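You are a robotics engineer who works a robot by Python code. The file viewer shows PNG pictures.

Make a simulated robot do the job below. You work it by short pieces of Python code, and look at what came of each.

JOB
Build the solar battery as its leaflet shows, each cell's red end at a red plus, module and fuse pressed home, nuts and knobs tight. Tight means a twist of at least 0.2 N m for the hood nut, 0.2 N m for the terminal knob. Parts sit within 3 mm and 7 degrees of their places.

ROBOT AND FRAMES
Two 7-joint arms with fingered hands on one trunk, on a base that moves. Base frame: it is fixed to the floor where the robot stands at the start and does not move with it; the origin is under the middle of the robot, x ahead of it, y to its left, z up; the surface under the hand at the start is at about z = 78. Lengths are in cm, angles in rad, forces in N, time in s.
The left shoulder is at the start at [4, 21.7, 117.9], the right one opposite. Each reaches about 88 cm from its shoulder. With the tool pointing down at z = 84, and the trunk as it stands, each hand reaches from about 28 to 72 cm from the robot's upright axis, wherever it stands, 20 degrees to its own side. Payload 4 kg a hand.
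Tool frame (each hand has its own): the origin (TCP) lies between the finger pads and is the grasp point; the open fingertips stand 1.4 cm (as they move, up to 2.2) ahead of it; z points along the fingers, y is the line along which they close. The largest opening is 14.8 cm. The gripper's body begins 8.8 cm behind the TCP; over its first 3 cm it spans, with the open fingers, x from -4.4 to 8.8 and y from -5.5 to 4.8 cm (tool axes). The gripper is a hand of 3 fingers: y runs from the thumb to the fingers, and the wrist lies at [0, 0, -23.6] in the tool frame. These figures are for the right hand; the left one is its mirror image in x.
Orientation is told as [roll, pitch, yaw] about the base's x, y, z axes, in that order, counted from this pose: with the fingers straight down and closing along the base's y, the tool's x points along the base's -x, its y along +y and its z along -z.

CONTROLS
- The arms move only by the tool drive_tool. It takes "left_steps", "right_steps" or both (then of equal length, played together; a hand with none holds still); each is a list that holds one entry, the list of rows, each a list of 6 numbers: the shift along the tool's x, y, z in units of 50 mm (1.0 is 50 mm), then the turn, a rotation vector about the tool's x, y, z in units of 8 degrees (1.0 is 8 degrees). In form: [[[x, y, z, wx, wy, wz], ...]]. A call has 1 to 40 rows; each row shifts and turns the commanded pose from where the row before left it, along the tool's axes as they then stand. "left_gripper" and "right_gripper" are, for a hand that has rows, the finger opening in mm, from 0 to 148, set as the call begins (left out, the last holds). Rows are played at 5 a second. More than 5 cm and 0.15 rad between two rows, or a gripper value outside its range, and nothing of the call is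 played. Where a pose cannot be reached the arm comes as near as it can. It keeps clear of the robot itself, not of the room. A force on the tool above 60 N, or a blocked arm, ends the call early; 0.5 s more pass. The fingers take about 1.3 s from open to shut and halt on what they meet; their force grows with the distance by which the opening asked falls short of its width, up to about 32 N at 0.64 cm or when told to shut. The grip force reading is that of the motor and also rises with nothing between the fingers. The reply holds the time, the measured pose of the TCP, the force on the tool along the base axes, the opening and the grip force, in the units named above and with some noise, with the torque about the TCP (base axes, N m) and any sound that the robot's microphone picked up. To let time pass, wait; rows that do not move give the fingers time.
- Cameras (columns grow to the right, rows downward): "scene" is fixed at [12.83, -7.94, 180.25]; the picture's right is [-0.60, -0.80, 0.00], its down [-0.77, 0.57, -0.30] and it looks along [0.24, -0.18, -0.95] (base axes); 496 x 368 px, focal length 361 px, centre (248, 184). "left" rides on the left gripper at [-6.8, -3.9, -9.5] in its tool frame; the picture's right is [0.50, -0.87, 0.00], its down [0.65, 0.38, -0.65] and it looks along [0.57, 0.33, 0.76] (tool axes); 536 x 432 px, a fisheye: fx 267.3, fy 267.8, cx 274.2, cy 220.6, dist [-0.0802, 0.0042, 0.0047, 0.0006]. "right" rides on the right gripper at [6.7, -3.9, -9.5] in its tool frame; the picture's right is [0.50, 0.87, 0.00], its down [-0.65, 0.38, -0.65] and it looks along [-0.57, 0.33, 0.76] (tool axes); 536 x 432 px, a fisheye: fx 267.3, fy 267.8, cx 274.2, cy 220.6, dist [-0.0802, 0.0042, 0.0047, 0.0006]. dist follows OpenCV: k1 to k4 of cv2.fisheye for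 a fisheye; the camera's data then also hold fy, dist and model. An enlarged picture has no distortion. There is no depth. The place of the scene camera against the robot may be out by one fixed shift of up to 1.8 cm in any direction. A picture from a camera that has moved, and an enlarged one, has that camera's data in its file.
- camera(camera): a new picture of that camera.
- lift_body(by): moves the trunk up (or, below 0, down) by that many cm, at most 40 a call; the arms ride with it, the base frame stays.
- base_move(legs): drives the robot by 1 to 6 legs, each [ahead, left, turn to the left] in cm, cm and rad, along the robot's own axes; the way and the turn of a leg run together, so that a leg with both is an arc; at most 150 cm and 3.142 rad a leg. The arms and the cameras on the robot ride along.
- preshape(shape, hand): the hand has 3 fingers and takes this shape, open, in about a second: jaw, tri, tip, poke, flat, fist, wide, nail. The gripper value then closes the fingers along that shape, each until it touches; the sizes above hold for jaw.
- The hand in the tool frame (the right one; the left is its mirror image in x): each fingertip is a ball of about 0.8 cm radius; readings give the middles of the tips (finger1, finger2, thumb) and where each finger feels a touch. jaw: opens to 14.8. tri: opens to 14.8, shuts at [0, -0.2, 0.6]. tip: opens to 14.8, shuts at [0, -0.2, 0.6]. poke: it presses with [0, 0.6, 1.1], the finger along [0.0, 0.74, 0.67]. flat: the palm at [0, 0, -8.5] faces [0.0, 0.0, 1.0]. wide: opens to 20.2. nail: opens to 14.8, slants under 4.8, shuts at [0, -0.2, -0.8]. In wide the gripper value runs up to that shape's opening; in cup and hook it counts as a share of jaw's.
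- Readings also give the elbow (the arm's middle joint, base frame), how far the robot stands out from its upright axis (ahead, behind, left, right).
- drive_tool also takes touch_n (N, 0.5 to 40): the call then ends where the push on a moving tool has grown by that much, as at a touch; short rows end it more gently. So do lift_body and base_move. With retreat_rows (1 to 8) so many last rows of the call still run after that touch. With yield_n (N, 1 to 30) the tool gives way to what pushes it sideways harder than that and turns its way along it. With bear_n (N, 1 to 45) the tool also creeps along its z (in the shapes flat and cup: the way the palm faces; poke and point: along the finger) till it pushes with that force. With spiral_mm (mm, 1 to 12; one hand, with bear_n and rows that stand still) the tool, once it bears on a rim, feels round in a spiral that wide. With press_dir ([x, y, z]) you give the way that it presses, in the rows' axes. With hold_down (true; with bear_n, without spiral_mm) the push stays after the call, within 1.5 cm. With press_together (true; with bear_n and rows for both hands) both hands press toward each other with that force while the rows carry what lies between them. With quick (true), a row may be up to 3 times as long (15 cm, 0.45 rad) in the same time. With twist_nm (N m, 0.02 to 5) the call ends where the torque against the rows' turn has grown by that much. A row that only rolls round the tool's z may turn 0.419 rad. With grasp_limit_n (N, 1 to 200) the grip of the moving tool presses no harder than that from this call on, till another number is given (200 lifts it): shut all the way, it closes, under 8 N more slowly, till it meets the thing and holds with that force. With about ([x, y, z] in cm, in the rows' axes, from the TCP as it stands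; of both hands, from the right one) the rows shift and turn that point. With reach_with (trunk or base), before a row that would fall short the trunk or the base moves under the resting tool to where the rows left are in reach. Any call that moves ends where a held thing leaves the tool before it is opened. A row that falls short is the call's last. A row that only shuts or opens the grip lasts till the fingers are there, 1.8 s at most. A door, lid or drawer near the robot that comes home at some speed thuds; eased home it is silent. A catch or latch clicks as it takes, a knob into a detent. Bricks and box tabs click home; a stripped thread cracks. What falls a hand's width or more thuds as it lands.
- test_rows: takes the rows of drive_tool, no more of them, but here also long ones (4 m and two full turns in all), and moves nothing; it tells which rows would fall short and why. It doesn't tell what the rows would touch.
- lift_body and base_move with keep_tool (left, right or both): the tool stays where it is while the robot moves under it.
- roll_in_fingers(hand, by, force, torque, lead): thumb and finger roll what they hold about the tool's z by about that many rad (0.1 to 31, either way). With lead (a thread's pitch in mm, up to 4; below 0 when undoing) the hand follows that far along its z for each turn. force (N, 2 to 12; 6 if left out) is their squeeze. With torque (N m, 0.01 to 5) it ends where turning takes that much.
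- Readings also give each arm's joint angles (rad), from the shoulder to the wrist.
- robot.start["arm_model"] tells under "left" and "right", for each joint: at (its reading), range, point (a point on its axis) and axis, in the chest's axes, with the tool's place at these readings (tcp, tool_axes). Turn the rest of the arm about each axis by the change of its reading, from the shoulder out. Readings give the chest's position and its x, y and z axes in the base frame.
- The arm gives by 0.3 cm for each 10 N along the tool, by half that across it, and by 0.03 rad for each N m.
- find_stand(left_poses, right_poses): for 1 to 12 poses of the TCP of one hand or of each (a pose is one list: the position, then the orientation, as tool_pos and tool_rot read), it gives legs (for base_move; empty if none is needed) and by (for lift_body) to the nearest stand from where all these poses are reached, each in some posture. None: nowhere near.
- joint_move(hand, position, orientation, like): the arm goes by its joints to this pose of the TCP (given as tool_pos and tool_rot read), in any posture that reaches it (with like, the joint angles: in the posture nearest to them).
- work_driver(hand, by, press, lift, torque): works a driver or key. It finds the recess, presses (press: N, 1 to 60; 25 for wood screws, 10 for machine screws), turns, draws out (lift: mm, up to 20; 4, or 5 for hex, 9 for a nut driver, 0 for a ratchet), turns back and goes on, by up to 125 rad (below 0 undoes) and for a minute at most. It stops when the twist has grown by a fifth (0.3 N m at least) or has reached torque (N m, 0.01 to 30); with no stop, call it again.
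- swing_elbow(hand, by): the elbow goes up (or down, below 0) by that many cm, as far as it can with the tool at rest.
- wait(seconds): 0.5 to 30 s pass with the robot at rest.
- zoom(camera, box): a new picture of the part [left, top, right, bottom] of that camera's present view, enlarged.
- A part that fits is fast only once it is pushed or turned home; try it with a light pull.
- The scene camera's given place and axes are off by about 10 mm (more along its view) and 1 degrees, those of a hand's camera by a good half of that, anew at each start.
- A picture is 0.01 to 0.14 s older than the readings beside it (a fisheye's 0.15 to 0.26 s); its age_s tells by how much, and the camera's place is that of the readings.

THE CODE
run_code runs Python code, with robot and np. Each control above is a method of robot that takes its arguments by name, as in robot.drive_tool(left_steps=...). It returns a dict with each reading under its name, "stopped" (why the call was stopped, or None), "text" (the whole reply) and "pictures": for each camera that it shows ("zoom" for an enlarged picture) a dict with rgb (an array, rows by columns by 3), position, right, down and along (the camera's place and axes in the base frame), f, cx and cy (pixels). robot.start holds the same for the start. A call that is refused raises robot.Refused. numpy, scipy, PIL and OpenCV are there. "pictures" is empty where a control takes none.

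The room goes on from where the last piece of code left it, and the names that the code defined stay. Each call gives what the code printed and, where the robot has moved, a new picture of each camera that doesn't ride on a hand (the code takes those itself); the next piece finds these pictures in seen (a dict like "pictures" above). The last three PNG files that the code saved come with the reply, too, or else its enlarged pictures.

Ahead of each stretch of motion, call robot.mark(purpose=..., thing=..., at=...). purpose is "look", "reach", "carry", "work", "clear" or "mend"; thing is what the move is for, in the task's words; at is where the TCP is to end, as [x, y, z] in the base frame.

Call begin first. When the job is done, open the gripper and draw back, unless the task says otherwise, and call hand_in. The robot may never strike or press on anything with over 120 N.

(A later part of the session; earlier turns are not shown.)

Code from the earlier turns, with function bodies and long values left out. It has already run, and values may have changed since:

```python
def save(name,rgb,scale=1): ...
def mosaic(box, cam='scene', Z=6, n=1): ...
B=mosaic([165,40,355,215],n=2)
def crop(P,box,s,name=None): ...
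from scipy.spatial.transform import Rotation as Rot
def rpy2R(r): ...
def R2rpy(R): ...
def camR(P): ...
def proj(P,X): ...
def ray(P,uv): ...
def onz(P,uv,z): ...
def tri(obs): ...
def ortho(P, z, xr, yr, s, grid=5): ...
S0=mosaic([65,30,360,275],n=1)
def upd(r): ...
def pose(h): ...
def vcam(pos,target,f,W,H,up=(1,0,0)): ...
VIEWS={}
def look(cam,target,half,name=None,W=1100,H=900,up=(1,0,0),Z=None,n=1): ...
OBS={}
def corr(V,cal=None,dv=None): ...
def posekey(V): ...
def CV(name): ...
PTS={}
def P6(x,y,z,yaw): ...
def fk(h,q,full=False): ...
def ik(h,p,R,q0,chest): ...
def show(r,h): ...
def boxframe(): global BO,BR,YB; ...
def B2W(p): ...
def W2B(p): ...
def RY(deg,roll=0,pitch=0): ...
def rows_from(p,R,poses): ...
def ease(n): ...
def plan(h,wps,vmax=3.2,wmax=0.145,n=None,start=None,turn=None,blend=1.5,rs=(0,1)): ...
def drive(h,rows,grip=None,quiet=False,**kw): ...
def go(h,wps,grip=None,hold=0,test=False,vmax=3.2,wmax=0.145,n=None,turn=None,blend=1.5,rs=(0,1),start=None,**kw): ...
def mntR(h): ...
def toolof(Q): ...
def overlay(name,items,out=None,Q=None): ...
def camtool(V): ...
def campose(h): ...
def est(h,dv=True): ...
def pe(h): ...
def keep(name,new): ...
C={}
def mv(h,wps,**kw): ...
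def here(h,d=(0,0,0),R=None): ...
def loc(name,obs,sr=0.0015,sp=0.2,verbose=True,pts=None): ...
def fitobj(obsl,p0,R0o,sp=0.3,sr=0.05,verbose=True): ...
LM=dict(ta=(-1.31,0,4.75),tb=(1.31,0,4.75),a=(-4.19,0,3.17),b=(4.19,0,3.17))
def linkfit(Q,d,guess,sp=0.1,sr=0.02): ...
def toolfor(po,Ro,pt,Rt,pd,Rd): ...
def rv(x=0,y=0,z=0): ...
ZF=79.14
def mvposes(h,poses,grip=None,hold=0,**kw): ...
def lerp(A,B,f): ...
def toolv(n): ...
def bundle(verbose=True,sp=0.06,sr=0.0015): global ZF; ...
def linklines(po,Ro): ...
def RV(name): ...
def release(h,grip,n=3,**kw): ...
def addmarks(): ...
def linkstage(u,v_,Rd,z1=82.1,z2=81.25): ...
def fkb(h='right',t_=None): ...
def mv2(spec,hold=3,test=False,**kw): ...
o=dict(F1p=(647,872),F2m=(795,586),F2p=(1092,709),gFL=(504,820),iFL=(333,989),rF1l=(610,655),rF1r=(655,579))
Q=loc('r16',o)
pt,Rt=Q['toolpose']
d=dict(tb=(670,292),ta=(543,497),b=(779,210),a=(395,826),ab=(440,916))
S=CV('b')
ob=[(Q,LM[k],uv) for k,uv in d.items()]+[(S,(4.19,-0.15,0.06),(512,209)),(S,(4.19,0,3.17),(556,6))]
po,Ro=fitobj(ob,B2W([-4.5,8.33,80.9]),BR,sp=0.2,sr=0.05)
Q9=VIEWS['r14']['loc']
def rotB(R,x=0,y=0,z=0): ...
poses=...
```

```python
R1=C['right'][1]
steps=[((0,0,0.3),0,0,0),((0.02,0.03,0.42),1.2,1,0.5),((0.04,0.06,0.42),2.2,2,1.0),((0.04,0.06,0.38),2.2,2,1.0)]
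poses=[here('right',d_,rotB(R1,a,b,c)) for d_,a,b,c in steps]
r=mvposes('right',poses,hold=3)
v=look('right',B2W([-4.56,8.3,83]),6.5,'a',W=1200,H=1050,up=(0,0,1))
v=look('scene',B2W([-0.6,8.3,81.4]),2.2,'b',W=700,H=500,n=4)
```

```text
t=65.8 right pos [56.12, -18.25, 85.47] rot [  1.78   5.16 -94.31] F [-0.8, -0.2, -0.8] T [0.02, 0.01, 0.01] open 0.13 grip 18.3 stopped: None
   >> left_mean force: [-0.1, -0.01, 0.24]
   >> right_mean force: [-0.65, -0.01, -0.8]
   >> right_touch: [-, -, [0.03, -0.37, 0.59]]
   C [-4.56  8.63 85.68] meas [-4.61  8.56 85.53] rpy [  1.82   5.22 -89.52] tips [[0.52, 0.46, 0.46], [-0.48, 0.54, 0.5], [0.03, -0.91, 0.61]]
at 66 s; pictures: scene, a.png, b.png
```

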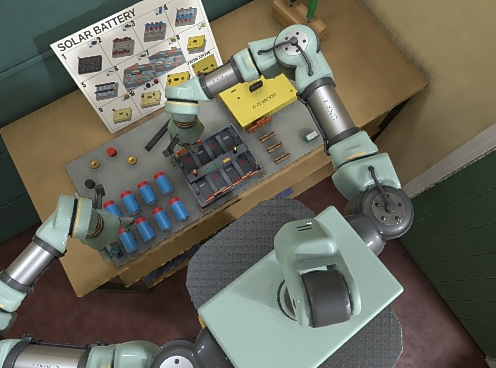

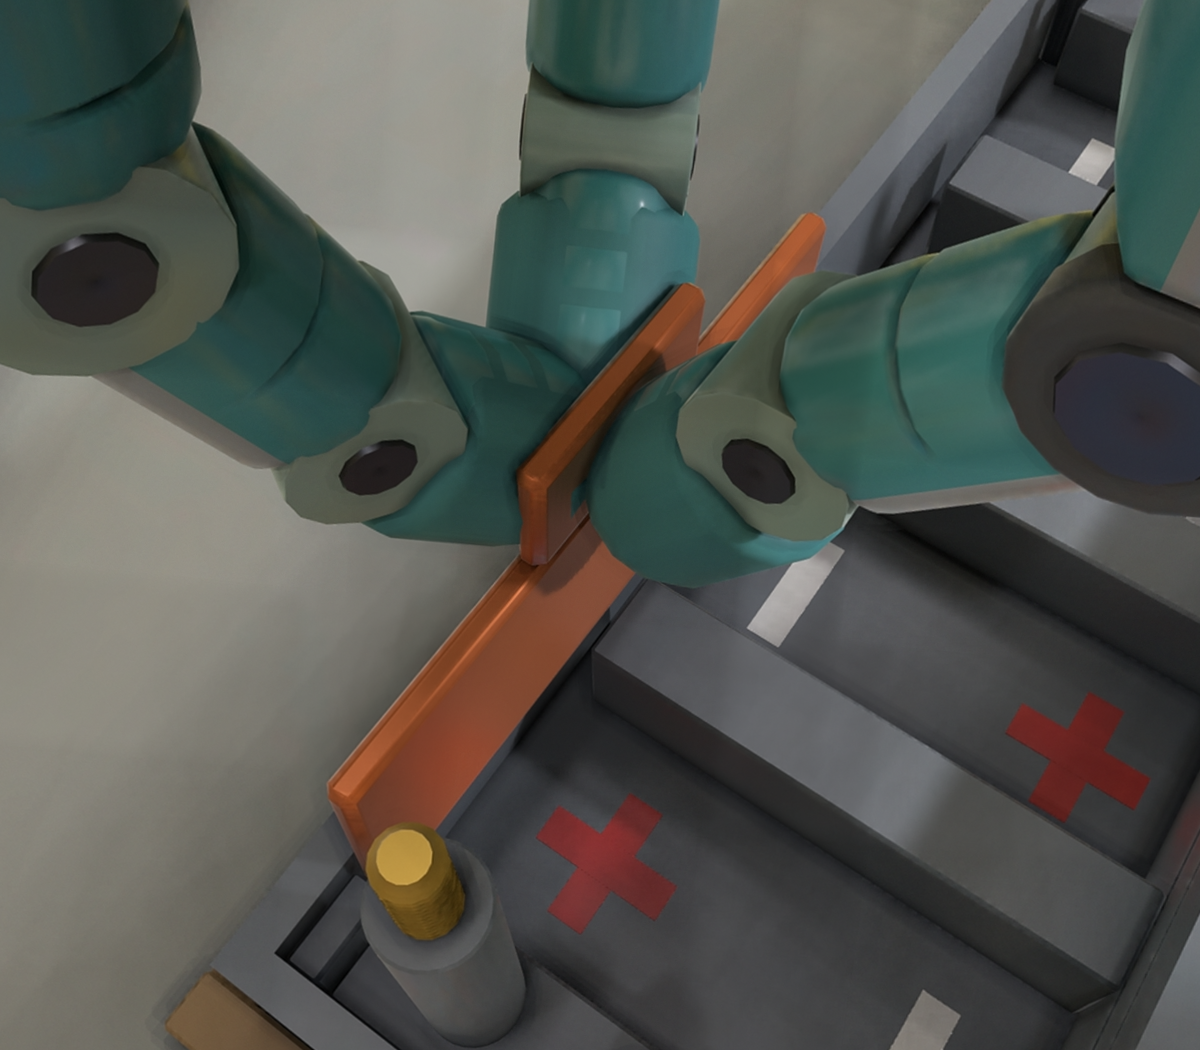

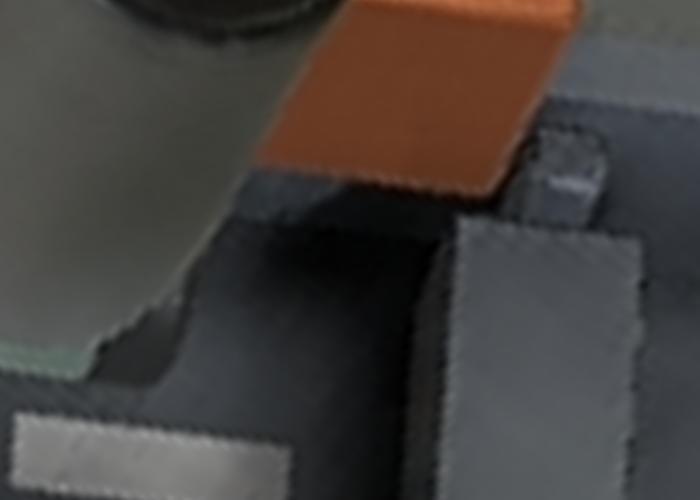

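```python
robot.mark(purpose='carry',thing='third link plate',at=B2W([-4.55,8.6,84]).tolist())
poses=[here('right',(0.02,0,z_)) for z_ in(-0.15,-0.45,-0.8,-1.15,-1.45,-1.62)]
r=mvposes('right',poses,hold=2,touch_n=5)
v=look('scene',B2W([-3,8.3,82]),7,'c',W=1000,H=500)
```

```text
t=67.6 right pos [56.03, -18.34, 84.03] rot [  1.89   5.16 -94.31] F [0.2, -0.2, -0.5] T [0.01, 0.02, 0.01] open 0.13 grip 17.6 stopped: None
   >> left_mean force: [-0.2, -0.2, -0.25]
   >> right_mean force: [-0.78, 0.31, -0.84]
   >> right_touch: [-, -, [-0.02, -0.44, 0.67]]
   C [-4.54  8.63 84.06] meas [-4.45  8.63 84.08] rpy [  1.86   5.18 -89.48] tips [[0.52, 0.46, 0.46], [-0.48, 0.54, 0.5], [0.03, -0.91, 0.61]]
at 68 s; pictures: scene, c.png
```

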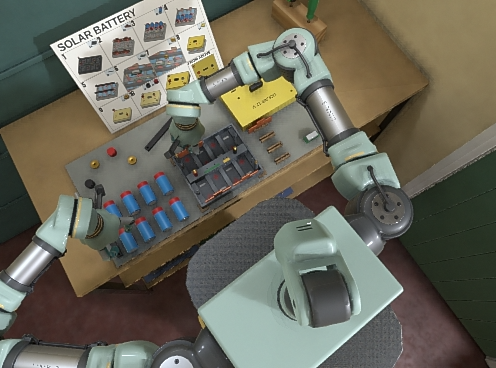

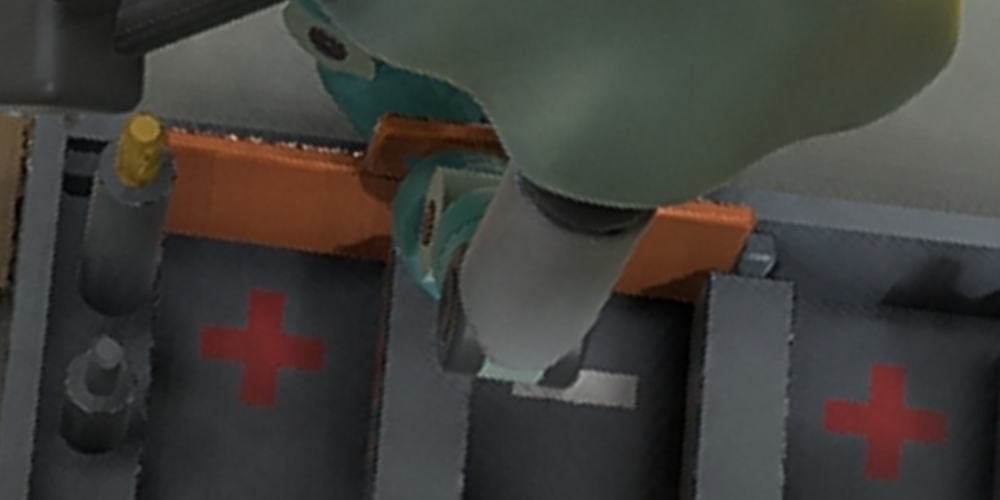

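```python
robot.mark(purpose='clear',thing='third link plate',at=B2W([-4.5,8.6,88]).tolist())
release('right',16,n=2)
c=W2B((PTS['L4ta']+PTS['L4tb'])/2);print(c)
tgt=(B2W([c[0],c[1]+0.25,83.95]),RY(270))
robot.mark(purpose='reach',thing='fourth link plate',at=tgt[0].tolist())
r=mv('right',[B2W([-4.5,8.6,87.5]),B2W([0,8.3,88.8]),B2W([15,5,88.8]),B2W([c[0],c[1]+0.25,87]),tgt],vmax=2.8,rs=(0.1,0.7),hold=3)
v=look('right',B2W([17.8,4.3,83]),6,'a',W=1100,H=900,up=(0,0,1))
```

```text
t=69.0 right pos [56.05, -18.35, 84.06] rot [  1.89   5.27 -94.31] F [-0.8, 0.3, 0.8] T [-0.02, 0.0, 0.02] open 1.52 grip 0.0 stopped: None
   >> left_mean force: [0.04, 0.06, -0.01]
   >> right_mean force: [-0.17, 0.33, -0.06]
   C [-4.54  8.63 84.06] meas [-4.44  8.65 84.1 ] rpy [  1.89   5.24 -89.47] tips [[1.25, 0.85, 0.6], [-1.41, 0.81, 0.6], [-0.08, -1.57, 0.54]]
[17.881  4.337 83.74 ]
t=73.3 right pos [50.63, -40.1, 83.89] rot [ -0.17   0.11 -94.77] F [0.3, -0.3, 0.7] T [-0.01, 0.03, -0.02] open 1.52 grip 0.2 stopped: None
   >> left_mean force: [0.06, 0.08, -0.09]
   >> right_mean force: [-0.06, 0.05, 0.17]
   C [17.88  4.59 83.95] meas [17.79  4.87 83.97] rpy [ -0.18   0.14 -90.05] tips [[1.25, 0.85, 0.6], [-1.41, 0.81, 0.6], [-0.08, -1.57, 0.54]]
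at 73 s; pictures: scene, a.png
```

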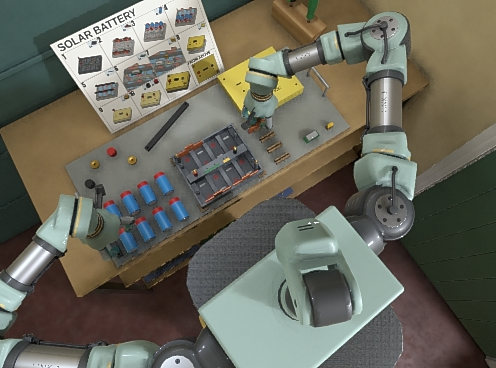

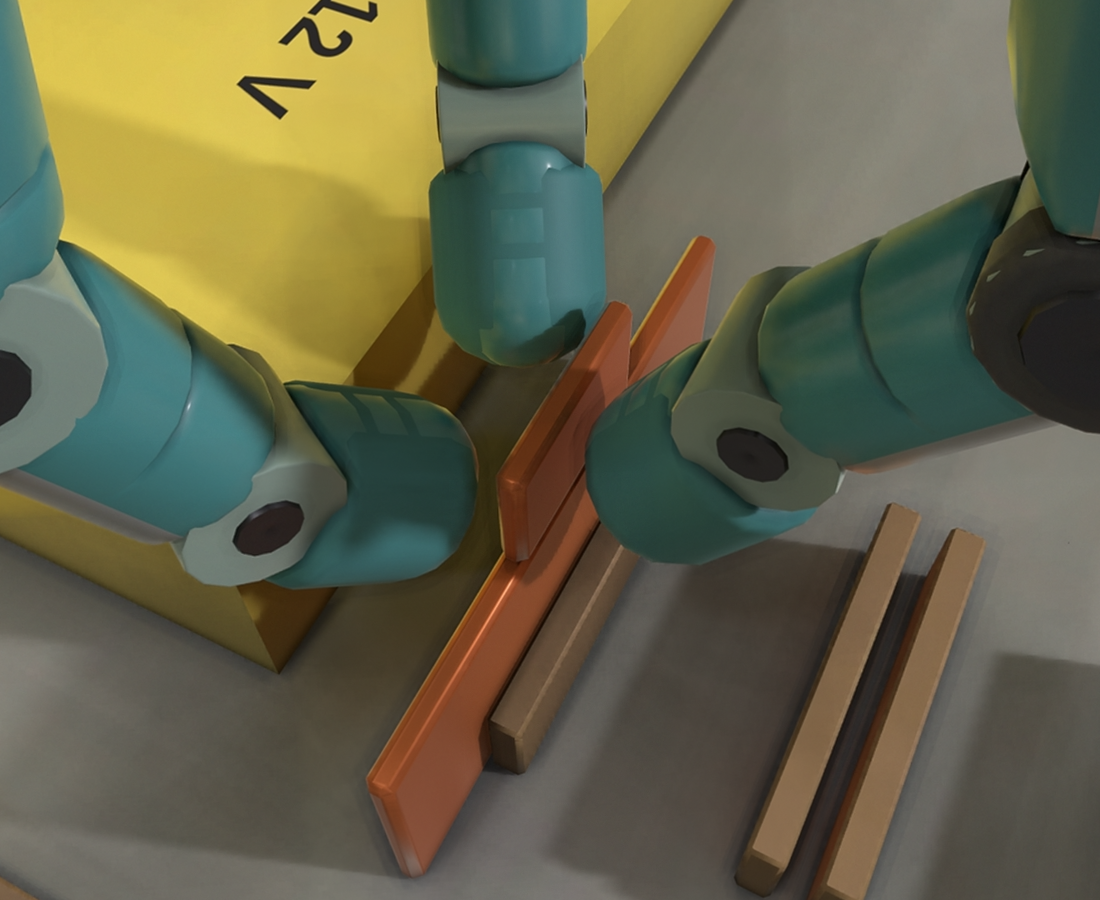

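```python
Q=loc('a',dict(L4tb=(617,306),L4ta=(513,480),L4b=(703,241),L4a=(380,786),hdNLb=(277,671)));pt,Rt=Q['toolpose'];C['right']=(pt,Rt)
b=W2B(pt)
r=mv('right',[(B2W([c[0]-0.04,(c[1]+0.25+b[1])/2,b[2]-0.05]),RY(270))],n=1,hold=4,grip=0,grasp_limit_n=24)
tgt=(B2W([4.56,8.35,87.1]),rotB(RY(270),x=1.8))
robot.mark(purpose='carry',thing='fourth link plate',at=B2W([4.56,8.5,84.2]).tolist())
r=mv('right',[B2W([c[0],c[1]+0.25,88.6]),B2W([14,7,90.3]),B2W([6,8.35,90.3]),B2W([4.56,8.35,89.3]),tgt],vmax=2.4,rs=(0.2,0.7),blend=1.0,hold=3)
v=look('right',B2W([4.56,8.3,83.5]),6.5,'a',W=1200,H=1050,up=(0,0,1))
v=look('scene',B2W([4,8.3,82.5]),7,'c',W=1000,H=500)
```

```text
loc a d [-0.034  0.234  0.167] [ 0.066 -0.012  0.001] res {'L4tb': [-0.8, 0.1], 'L4ta': [0.8, -2.3], 'L4b': [1.0, 0.7], 'L4a': [6.0, -9.9], 'hdNLb': [-17.2, 222.2]} 
  tool box [17.61  4.8  84.17] rpy [ -0.19   0.24 -90.07]
t=74.7 right pos [50.3, -40.46, 83.78] rot [  0.23  -0.17 -94.82] F [-0.2, -0.8, 0.1] T [0.0, -0.02, -0.01] open 0.29 grip 24.8 stopped: None
   >> left_mean force: [0.23, 0.11, -0.08]
   >> right_mean force: [-0.1, 0.41, 0.28]
   >> right_touch: [-, -, [0.01, -0.47, 0.53]]
   C [17.84  4.69 84.12] meas [18.07  4.68 83.81] rpy [  0.2   -0.1  -90.07] tips [[0.42, 0.37, 0.45], [-0.57, 0.48, 0.53], [0.05, -0.88, 0.5]]
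t=77.8 right pos [54.92, -27.36, 86.71] rot [  2.06   0.   -94.48] F [0.0, 0.3, -1.0] T [0.01, 0.01, -0.01] open 0.27 grip 24.0 stopped: None
   >> left_mean force: [0.01, -0.12, 0.04]
   >> right_mean force: [-0.02, -0.22, -1.1]
   >> right_touch: [-, -, [0.01, -0.35, 0.53]]
   C [ 4.56  8.35 87.1 ] meas [ 4.67  8.15 86.87] rpy [  1.98  -0.03 -89.76] tips [[0.42, 0.37, 0.45], [-0.57, 0.48, 0.53], [0.05, -0.88, 0.5]]
at 78 s; pictures: scene, a.png, c.png
```

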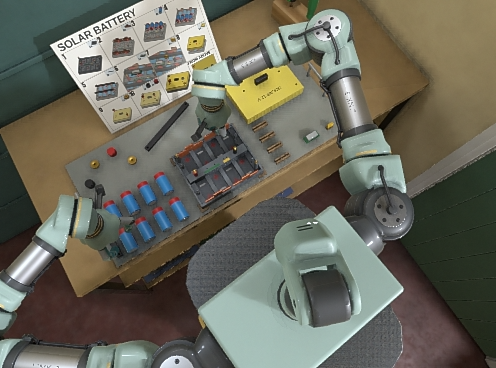

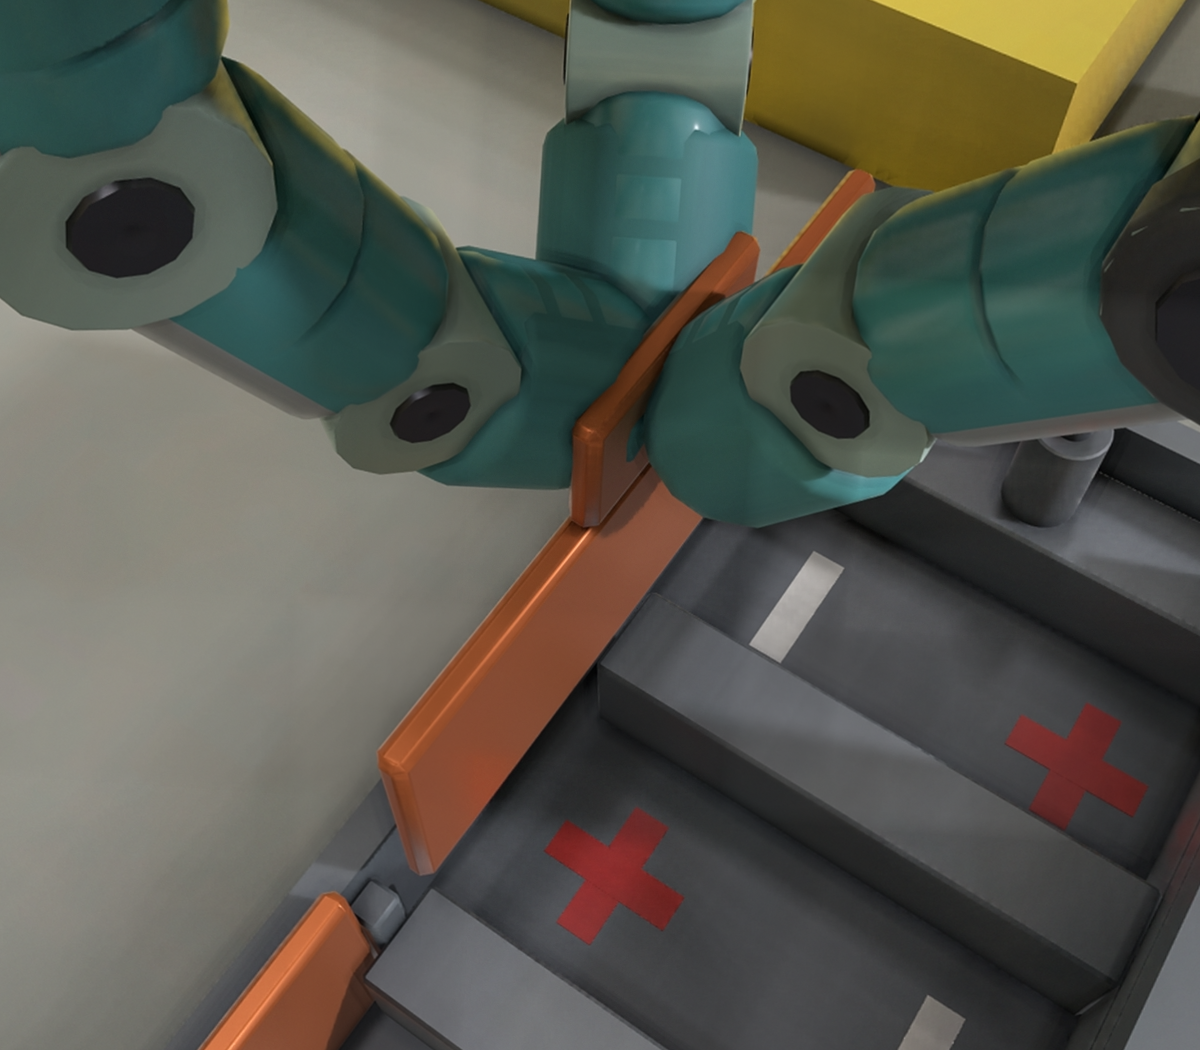

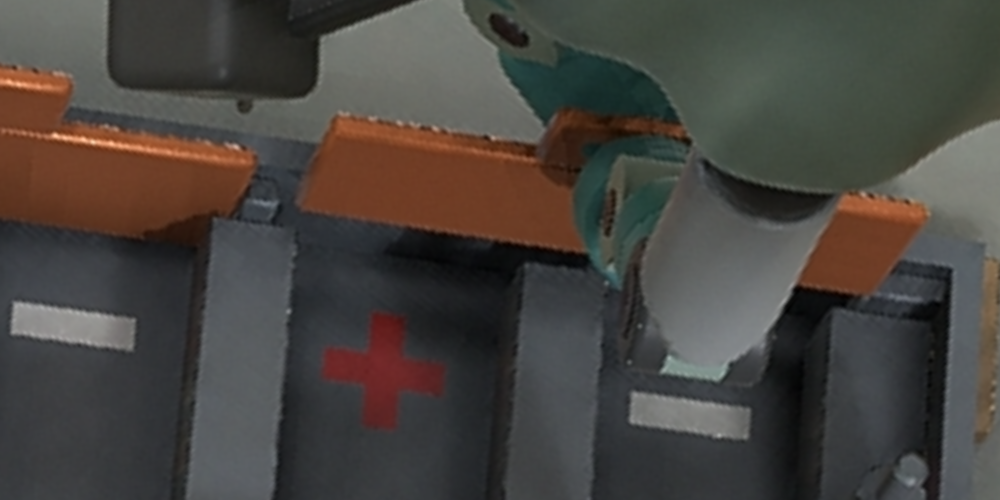

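```python
keep('a','r17');keep('c','s17')
v=look('scene',B2W([24,13,81]),17,'h',W=1200,H=1000,Z=4)
overlay('h',[('pt',PTS[k],k) for k in('hdNL','hdNLb','cFR','L4a','L4b')],'h')
S00=dict(S0);S00['cam']='scene';S00=corr(S00)
print('hood at start',W2B(onz(S00,[proj(dict(B),onz(B,[uv],82.4))[0]*0+((np.array(uv)/6+[165,40])-[65,30])*6 for uv in[(281,261),(611,76),(323,279),(653,228)]],82.4)))
```

```text
hood at start [[12.275 23.872 82.4  ]
 [33.292 24.257 82.4  ]
 [13.592 21.769 82.4  ]
 [29.986 15.13  82.4  ]]
at 78 s; pictures: h.png
```

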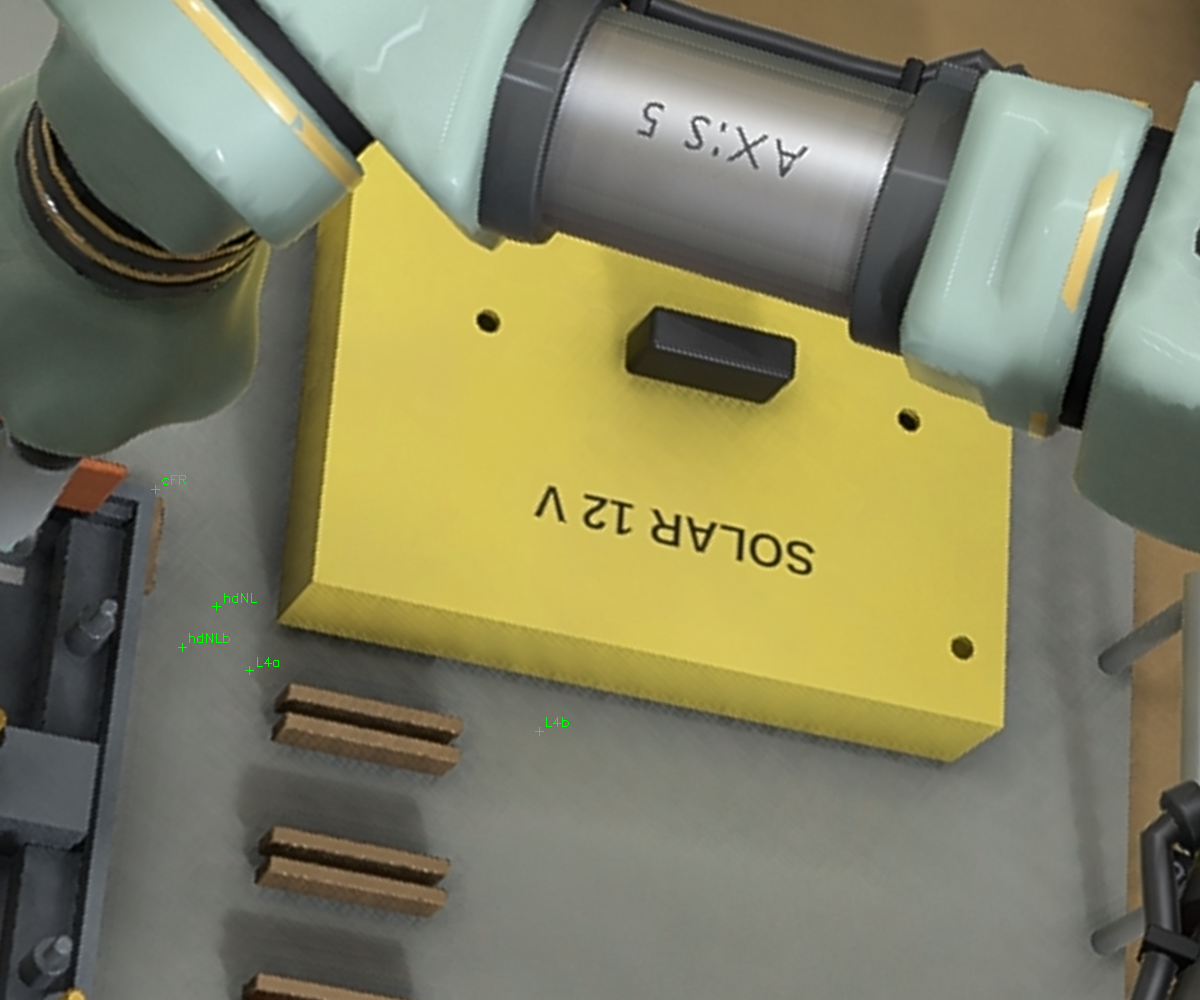

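```python
import os
print(sorted(os.listdir('.'))[:200])
print('r1b V',W2B(onz(CV('r1b'),[(651,10),(632,50),(672,52)],82.4)))
print('r11 V',W2B(onz(VIEWS['r11']['loc'],[(52,148)],82.4)),'edge',W2B(onz(VIEWS['r11']['loc'],[(437,25),(140,335),(0,730)],82.4)))
print('now V',W2B(onz(CV('h'),[(553,487),(536,515),(565,520)],82.4)),'corners',W2B(onz(CV('h'),[(315,582),(1003,727)],82.4)))
for n in('r2','r5'): pass
```

```text
['.link', '.mark', '.new', '.shown', 'A.png', 'B.png', 'a.png', 'b.png', 'c.png', 'd.png', 'e.png', 'full.png', 'h.png', 'hands.png', 'l0.png', 'l1.png', 'l2.png', 'lb.png', 'leaflet.png', 'now.json', 'o.png', 'ov.png', 'p12.png', 'p34.png', 'p59.png', 'p67.png', 'p8.png', 'pics', 'printed.txt', 'r0.png', 'r0b.png', 'r1.png', 'r1b.png', 'r2.png', 'r2a.png', 'rb.png', 'rleaf.png', 'rz.png', 's0.png', 's0b.png', 's1.png', 's1b.png', 's1c.png', 'sc.png']
r1b V [[18.966 10.34  82.4  ]
 [18.658  9.337 82.4  ]
 [19.499  9.365 82.4  ]]
r11 V [[19.457  9.452 82.4  ]] edge [[24.619  6.036 82.4  ]
 [17.18   5.943 82.4  ]
 [12.326  3.732 82.4  ]]
now V [[21.793 11.585 82.4  ]
 [21.359 10.615 82.4  ]
 [22.233 10.663 82.4  ]] corners [[15.162  7.165 82.4  ]
 [36.151  7.312 82.4  ]]
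at 78 s; pictures: none, as the robot has not moved
```

```python
for v_ in OBS:
    for k in('hdNL','hdNLb'): OBS[v_].pop(k,None)
o=dict(F3p=(614,876),F4m=(797,606),F4p=(1077,766),rF3l=(598,664),rF3r=(652,594),rF2r=(433,889),rF2l=(366,977))
Q=loc('r17',o);pt,Rt=Q['toolpose']
d=dict(tb=(745,239),ta=(588,429),b=(861,175),a=(392,758),ab=(424,871))
po,Ro=linkfit(Q,d,(0,-0.25,4.8),sp=0.2,sr=0.04)
for k in('ab','bb','a','b'): print(k,W2B(po+Ro@np.array(LM[k])))
S=CV('s17');print('scene check',W2B(onz(S,[(384,371),(690,416)],ZF)))
ob=[(Q,LM[k],uv) for k,uv in d.items()]+[(S,(-4.19,0,3.17),(339,119)),(S,(4.19,0,3.17),(925,208)),(S,(-4.22,-0.15,0.05),(301,207)),(S,(4.22,-0.15,0.05),(873,294))]
po2,Ro2=fitobj(ob,po,Ro,sp=0.2,sr=0.05)
print(W2B(po2),np.degrees(Rot.from_matrix(BR.T@Ro2).as_rotvec()))
for k in('ab','bb','a','b'): print(k,W2B(po2+Ro2@np.array(LM[k])))
```

```text
loc r17 d [-0.024 -0.028  0.032] [-0.012 -0.01   0.028] res {'F3p': [1.6, -3.8], 'F4m': [-1.2, 0.5], 'F4p': [-1.1, -0.5], 'rF3l': [1.6, 0.6], 'rF3r': [1.6, -1.3], 'rF2r': [-1.0, 0.7], 'rF2l': [-1.0, 3.9]} 
  tool box [ 4.74  8.13 86.98] rpy [  1.91  -0.07 -89.75]
fit res [-0.2 -0.5 -1.  -1.6  0.5  1.4  1.1  2.9 -0.4 -1.6] sd [0.02  0.021 0.028 0.227 0.28  0.162]
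link foot [ 4.69  7.98 82.16] rot [1.9  0.75 0.21] in tool [ 0.06 -0.31  4.81]
ab [ 0.498  7.961 82.25 ]
bb [ 8.877  7.994 82.141]
a [ 0.539  7.858 85.378]
b [ 8.918  7.891 85.269]
scene check [[ 2.309  6.763 79.431]
 [ 6.87   6.747 79.431]]
fit res [-0.1 -1.2 -1.  -1.5 -0.6 -0.3 -0.3  3.  -3.6 -3.2  1.3  4.7  0.9  2.8 -3.1  3.1  0.2  0.5] sd [0.018 0.016 0.024 0.181 0.241 0.13 ]
[ 4.678  8.018 82.181] [2.466 0.694 0.286]
ab [ 0.488  7.994 82.271]
bb [ 8.868  8.038 82.171]
a [ 0.527  7.859 85.398]
b [ 8.906  7.903 85.297]
at 78 s; pictures: none, as the robot has not moved
```

```python
C['right']=(pt,Rt)
poses=[here('right',d_) for d_ in((-0.06,0.1,-0.15),(-0.11,0.25,-0.33),(-0.11,0.38,-0.38),(-0.11,0.42,-0.4))]
r=mvposes('right',poses,hold=3,touch_n=4)
v=look('right',B2W([4.56,8.3,83.5]),6.5,'a',W=1200,H=1050,up=(0,0,1))
v=look('scene',B2W([4,8.3,82.5]),7,'c',W=1000,H=500)
```

```text
t=79.4 right pos [55.32, -27.42, 86.33] rot [  1.89  -0.29 -94.42] F [-0.4, -0.7, -0.8] T [-0.01, -0.02, 0.02] open 0.27 grip 23.6 stopped: None
   >> left_mean force: [0.07, 0.14, 0.41]
   >> right_mean force: [-0.3, -0.12, -0.71]
   >> right_touch: [-, -, [-0.01, -0.43, 0.46]]
   C [ 4.63  8.55 86.58] meas [ 4.73  8.62 86.38] rpy [  1.92  -0.21 -89.72] tips [[0.42, 0.37, 0.45], [-0.57, 0.48, 0.53], [0.05, -0.88, 0.5]]
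at 79 s; pictures: scene, a.png, c.png
```

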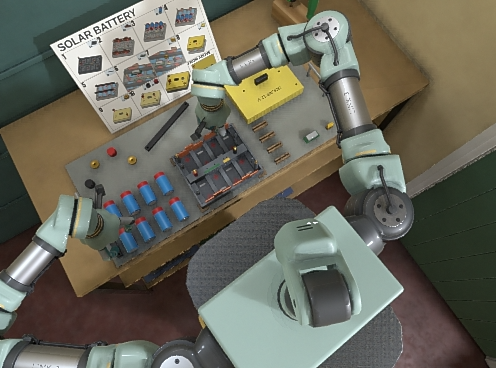

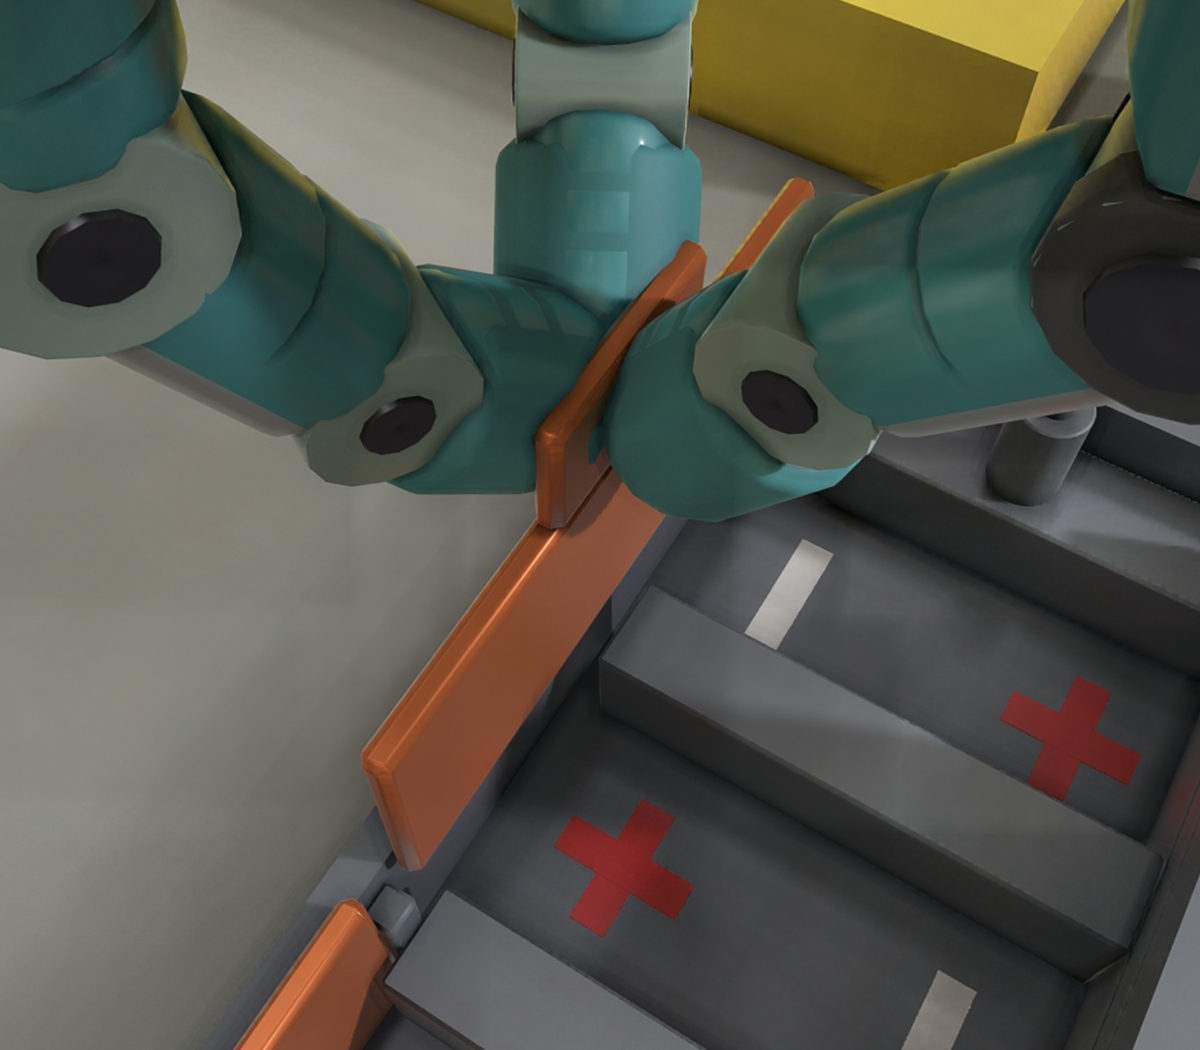

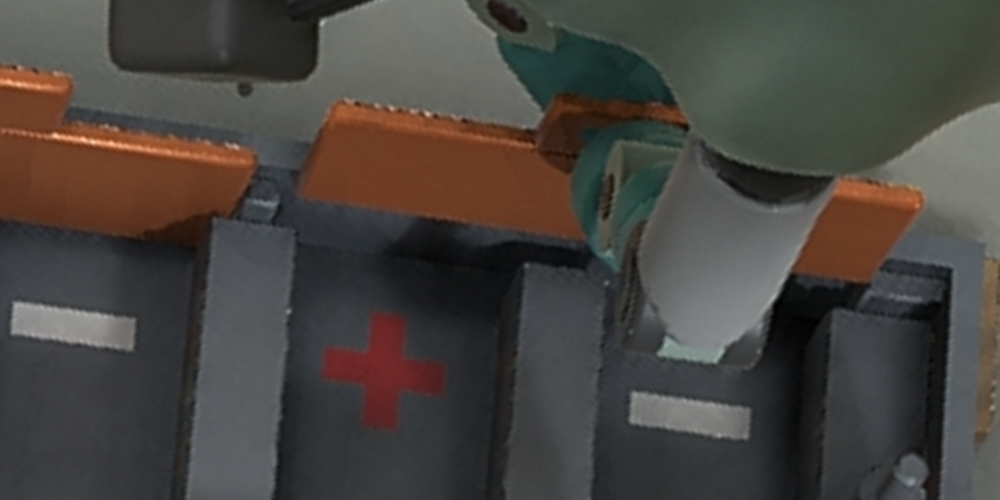

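```python
keep('a','r18');keep('c','s18')
o=dict(F3p=(624,867),F4m=(789,595),F4p=(1071,738),rF3l=(600,657),rF3r=(651,586),rF2r=(448,890),rF2l=(385,982))
Q=loc('r18',o);pt,Rt=Q['toolpose']
d=dict(tb=(693,247),ta=(550,435),b=(800,183),a=(375,760),ab=(411,866))
S=CV('s18')
ob=[(Q,LM[k],uv) for k,uv in d.items()]+[(S,(-4.19,0,3.17),(335,105)),(S,(4.19,0,3.17),(919,194)),(S,(-4.22,-0.15,0.05),(300,196)),(S,(4.22,-0.15,0.05),(871,283))]
po,Ro=fitobj(ob,B2W([4.6,8.4,81.8]),rv(2,0.6,0.2),sp=0.2,sr=0.05)
print(W2B(po),np.degrees(Rot.from_matrix(BR.T@Ro).as_rotvec()))
for k in('ab','bb','a','b'): print(k,W2B(po+Ro@np.array(LM[k])))
print('stops',W2B(onz(Q,[(387,885),(414,901),(396,931)],81.62)),W2B(onz(S,[(871,293),(280,200)],81.62)))
```

```text
loc r18 d [-0.052  0.063  0.062] [-0.02  -0.002  0.038] res {'F3p': [1.6, -3.2], 'F4m': [-0.6, -1.1], 'F4p': [-0.7, -0.5], 'rF3l': [1.7, 2.1], 'rF3r': [0.1, -0.2], 'rF2r': [-1.2, 0.4], 'rF2l': [-0.4, 3.0]} 
  tool box [ 4.72  8.6  86.46] rpy [  1.96  -0.16 -89.72]
fit res [-1.1 -0.  -2.  -1.   1.7 -0.7  0.6  0.8 -0.5 -4.2  1.5  3.8  0.2  2.  -4.2  1.1 -2.7 -1.4] sd [0.017 0.019 0.025 0.21  0.226 0.145]
[ 4.707  8.452 81.63 ] [1.938 0.279 0.071]
ab [ 0.518  8.445 81.69 ]
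bb [ 8.898  8.456 81.65 ]
a [ 0.533  8.339 84.819]
b [ 8.913  8.35  84.778]
stops [[ 0.188  8.535 81.62 ]
 [ 0.199  8.181 81.62 ]
 [-0.162  8.159 81.62 ]] [[ 8.985  8.149 81.62 ]
 [ 0.275  8.246 81.62 ]]
at 79 s; pictures: none, as the robot has not moved
```

```python
C['right']=(pt,Rt)
poses=[here('right',d_) for d_ in((-0.12,-0.01,0.08),(-0.17,-0.02,0.08),(-0.17,-0.02,0.05),(-0.17,-0.02,-0.15),(-0.17,-0.02,-0.45),(-0.17,-0.02,-0.8))]
r=mvposes('right',poses,hold=3,touch_n=3)
v=look('scene',B2W([4,8.3,82.5]),7,'c',W=1000,H=500)
```

```text
t=81.6 right pos [55.29, -27.34, 85.87] rot [  1.89   0.17 -94.48] F [0.0, 0.0, 0.5] T [0.06, -0.03, 0.02] open 0.32 grip 24.1 stopped: stopped in row 8 (right hand): the force on the tool changed by as much as was asked; the commanded pose now lies on the row's line, as far along as the tool got
   >> left_mean force: [-0.42, 0.31, 0.16]
   >> right_mean force: [-0.01, -0.93, 1.69]
   >> right_touch: [-, -, [0.01, -0.44, 0.53]]
   C [ 4.41  8.55 85.89] meas [ 4.41  8.55 85.89] rpy [  1.87   0.12 -89.72] tips [[0.42, 0.37, 0.45], [-0.57, 0.48, 0.53], [0.05, -0.88, 0.5]]
at 82 s; pictures: scene, c.png
```

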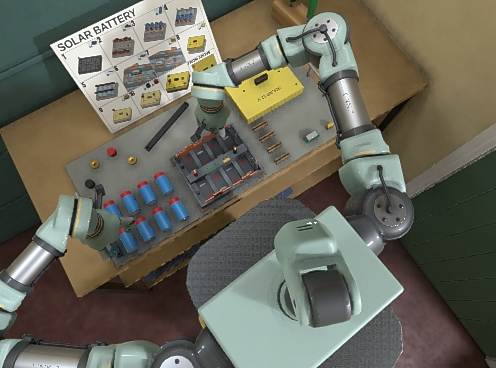

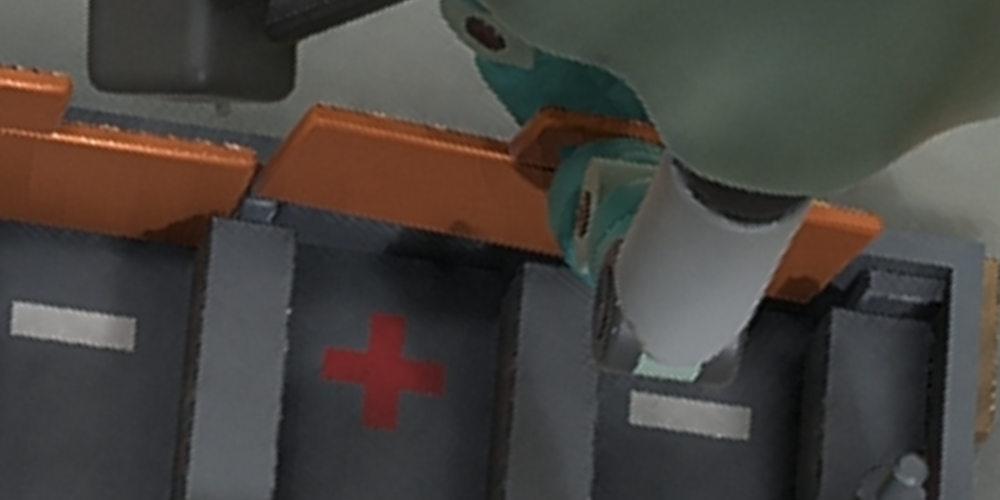

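```python
keep('c','s19')
v=look('right',B2W([4.56,8.3,83.5]),6.5,'a',W=1200,H=1050,up=(0,0,1))
```

```text
at 82 s; pictures: a.png
```

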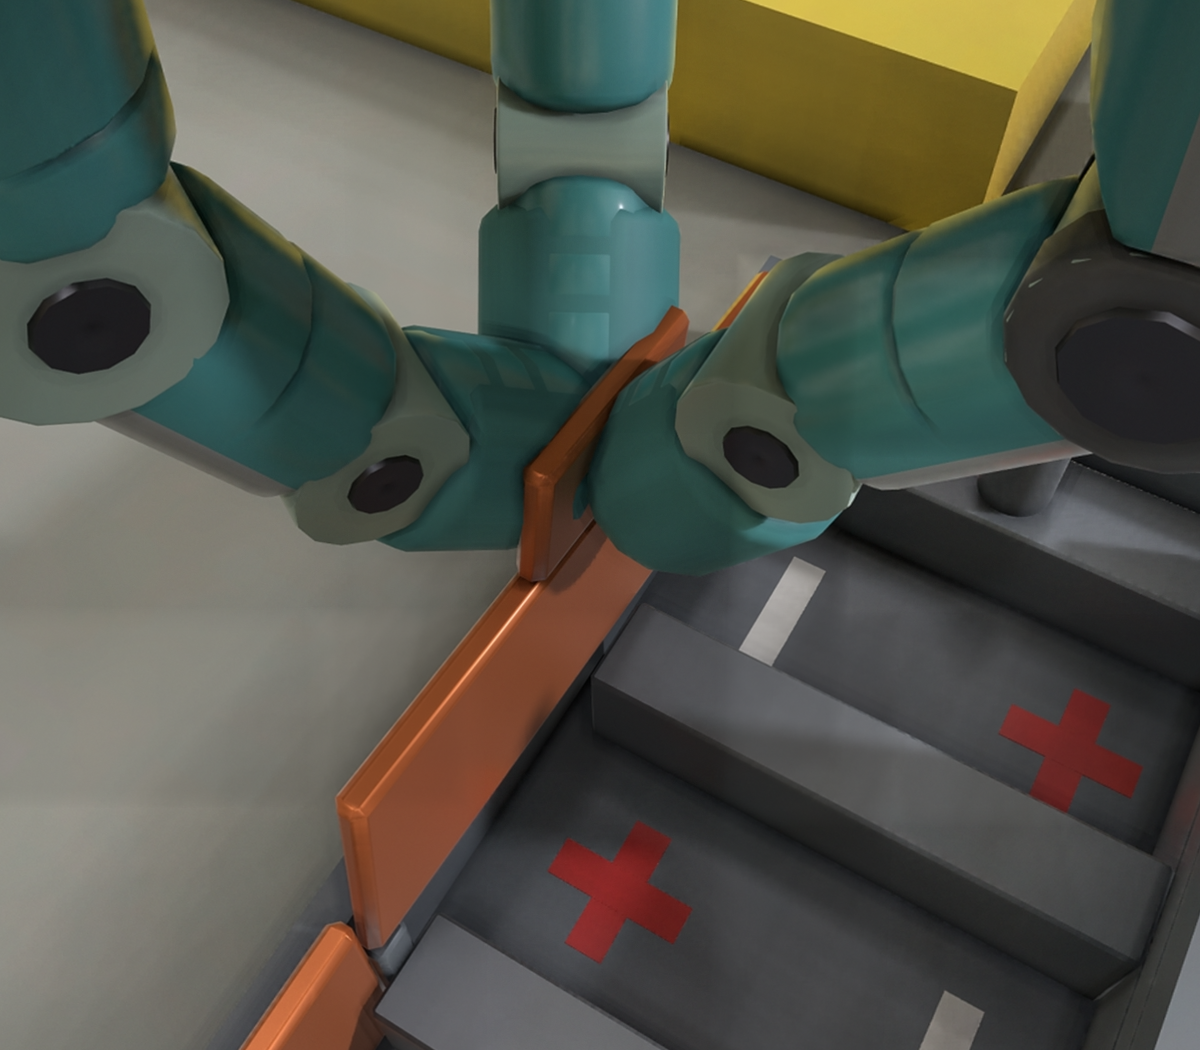

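```python
o=dict(F3p=(620,892),F4m=(782,611),F4p=(1072,751),rF3l=(592,677),rF3r=(644,605),rF2r=(440,915),rF2l=(375,1012))
Q=loc('a',o);pt,Rt=Q['toolpose']
d=dict(tb=(677,312),ta=(539,476),a=(351,803),ab=(373,945))
S=CV('s19')
ob=[(Q,LM[k],uv) for k,uv in d.items()]+[(S,(-4.19,0,3.17),(318,108)),(S,(4.19,0,3.17),(878,220)),(S,(-4.22,-0.15,0.05),(252,193)),(S,(4.22,-0.15,0.05),(808,302))]
po,Ro=fitobj(ob,B2W([3.9,8.4,81]),rv(2,8,0.2),sp=0.3,sr=0.08)
ang=np.degrees(Rot.from_matrix(BR.T@Ro).as_rotvec());print(W2B(po),ang)
for k in('ab','bb','a','b'): print(k,W2B(po+Ro@np.array(LM[k])))
C['right']=(pt,Rt)
vv=W2B(po)[1]
def lk(u,z,a):  # link pose by its lower left corner
    R=rv(ang[0],a,ang[2]);return B2W([u,vv,z])+R@np.array([4.25,0,0]),R
cur=W2B(po+Ro@np.array([-4.25,0,0]));print(cur)
seq=[lk(cur[0]+0.1,cur[2]+0.12,ang[1]-1),lk(0.2,cur[2]+0.12,5.2),lk(0.42,cur[2]+0.1,3.5),lk(0.44,cur[2]+0.05,3.2),lk(0.43,cur[2]-0.2,2.4),lk(0.38,cur[2]-0.5,1.5),lk(0.34,cur[2]-0.8,0.8)]
poses=[toolfor(po,Ro,pt,Rt,*g) for g in seq]
print([np.round(W2B(p_[0]),2) for p_ in poses])
```

```text
loc a d [-0.042 -0.182 -0.085] [-0.012 -0.007  0.021] res {'F3p': [1.8, -4.2], 'F4m': [-0.4, 0.9], 'F4p': [-1.1, 0.4], 'rF3l': [2.1, 0.3], 'rF3r': [-1.0, -2.1], 'rF2r': [-1.2, 0.9], 'rF2l': [0.4, 2.7]} 
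  tool box [ 4.54  8.55 85.82] rpy [  1.85   0.05 -89.67]
fit res [-1.9 -1.5 -0.5 -2.   0.8  2.5 -2.9 -4.6 -1.4  4.   1.1  3.2 -0.1  1.7 -2.2  0.4] sd [0.021 0.017 0.035 0.255 0.24  0.176]
[ 4.046  8.427 81.079] [2.255 6.952 0.096]
ab [-0.108  8.409 81.625]
bb [ 8.21   8.443 80.612]
a [ 0.271  8.286 84.73 ]
b [ 8.589  8.32  83.716]
[-0.172  8.41  81.593]
[array([ 4.57,  8.57, 86.02]), array([ 4.78,  8.57, 86.08]), array([ 4.87,  8.57, 86.2 ]), array([ 4.87,  8.56, 86.17]), array([ 4.79,  8.56, 85.98]), array([ 4.67,  8.56, 85.75]), array([ 4.57,  8.56, 85.5 ])]
at 82 s; pictures: none, as the robot has not moved
```

```python
robot.mark(purpose='mend',thing='fourth link plate',at=poses[-1][0].tolist())
r=mvposes('right',poses,hold=3,touch_n=6)
v=look('scene',B2W([4,8.3,82.5]),7,'c',W=1000,H=500)
```

```text
t=83.8 right pos [55.27, -27.4, 85.42] rot [  2.12  -5.96 -94.48] F [-0.4, 2.7, -0.3] T [0.06, 0.03, -0.05] open 0.32 grip 22.9 stopped: None
   >> left_mean force: [0.36, -0.08, -0.05]
   >> right_mean force: [-0.1, 2.07, 0.1]
   >> right_touch: [-, -, [-0.05, -0.46, 0.46]]
   C [ 4.57  8.56 85.5 ] meas [ 4.63  8.48 85.48] rpy [  2.08  -5.98 -89.71] tips [[0.42, 0.37, 0.45], [-0.57, 0.48, 0.53], [0.05, -0.88, 0.5]]
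at 84 s; pictures: scene, c.png
```

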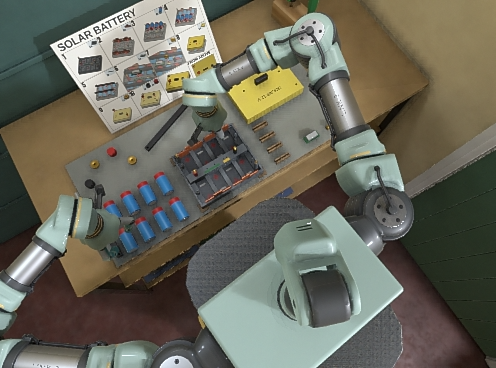

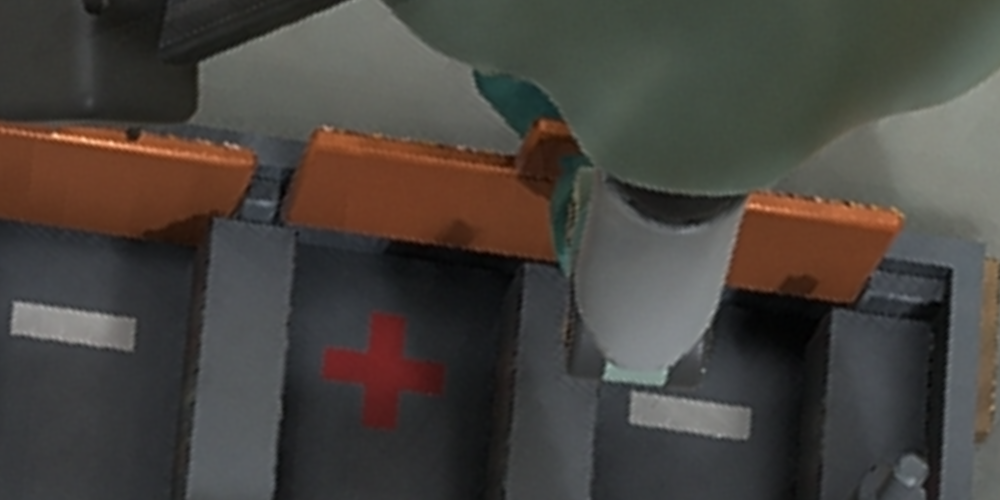

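```python
robot.mark(purpose='carry',thing='fourth link plate',at=B2W([4.5,8.55,84.2]).tolist())
poses=[here('right',(u_,0.03,z_)) for u_,z_ in((-0.1,0),(-0.13,-0.15),(-0.13,-0.45),(-0.13,-0.8),(-0.13,-1.1),(-0.13,-1.27))]
r=mvposes('right',poses,hold=2,touch_n=5)
v=look('scene',B2W([4,8.3,82.5]),7,'c',W=1000,H=500)
```

```text
t=86.0 right pos [55.39, -27.26, 84.19] rot [  2.12  -5.96 -94.48] F [0.0, 0.3, -0.5] T [0.04, 0.0, -0.01] open 0.32 grip 24.0 stopped: None
   >> left_mean force: [-0.14, -0.17, -0.2]
   >> right_mean force: [-0.05, 1.02, -0.37]
   >> right_touch: [-, -, [-0.04, -0.33, 0.53]]
   C [ 4.44  8.59 84.23] meas [ 4.54  8.59 84.24] rpy [  2.13  -6.   -89.77] tips [[0.42, 0.37, 0.45], [-0.57, 0.48, 0.53], [0.05, -0.88, 0.5]]
at 86 s; pictures: scene, c.png
```

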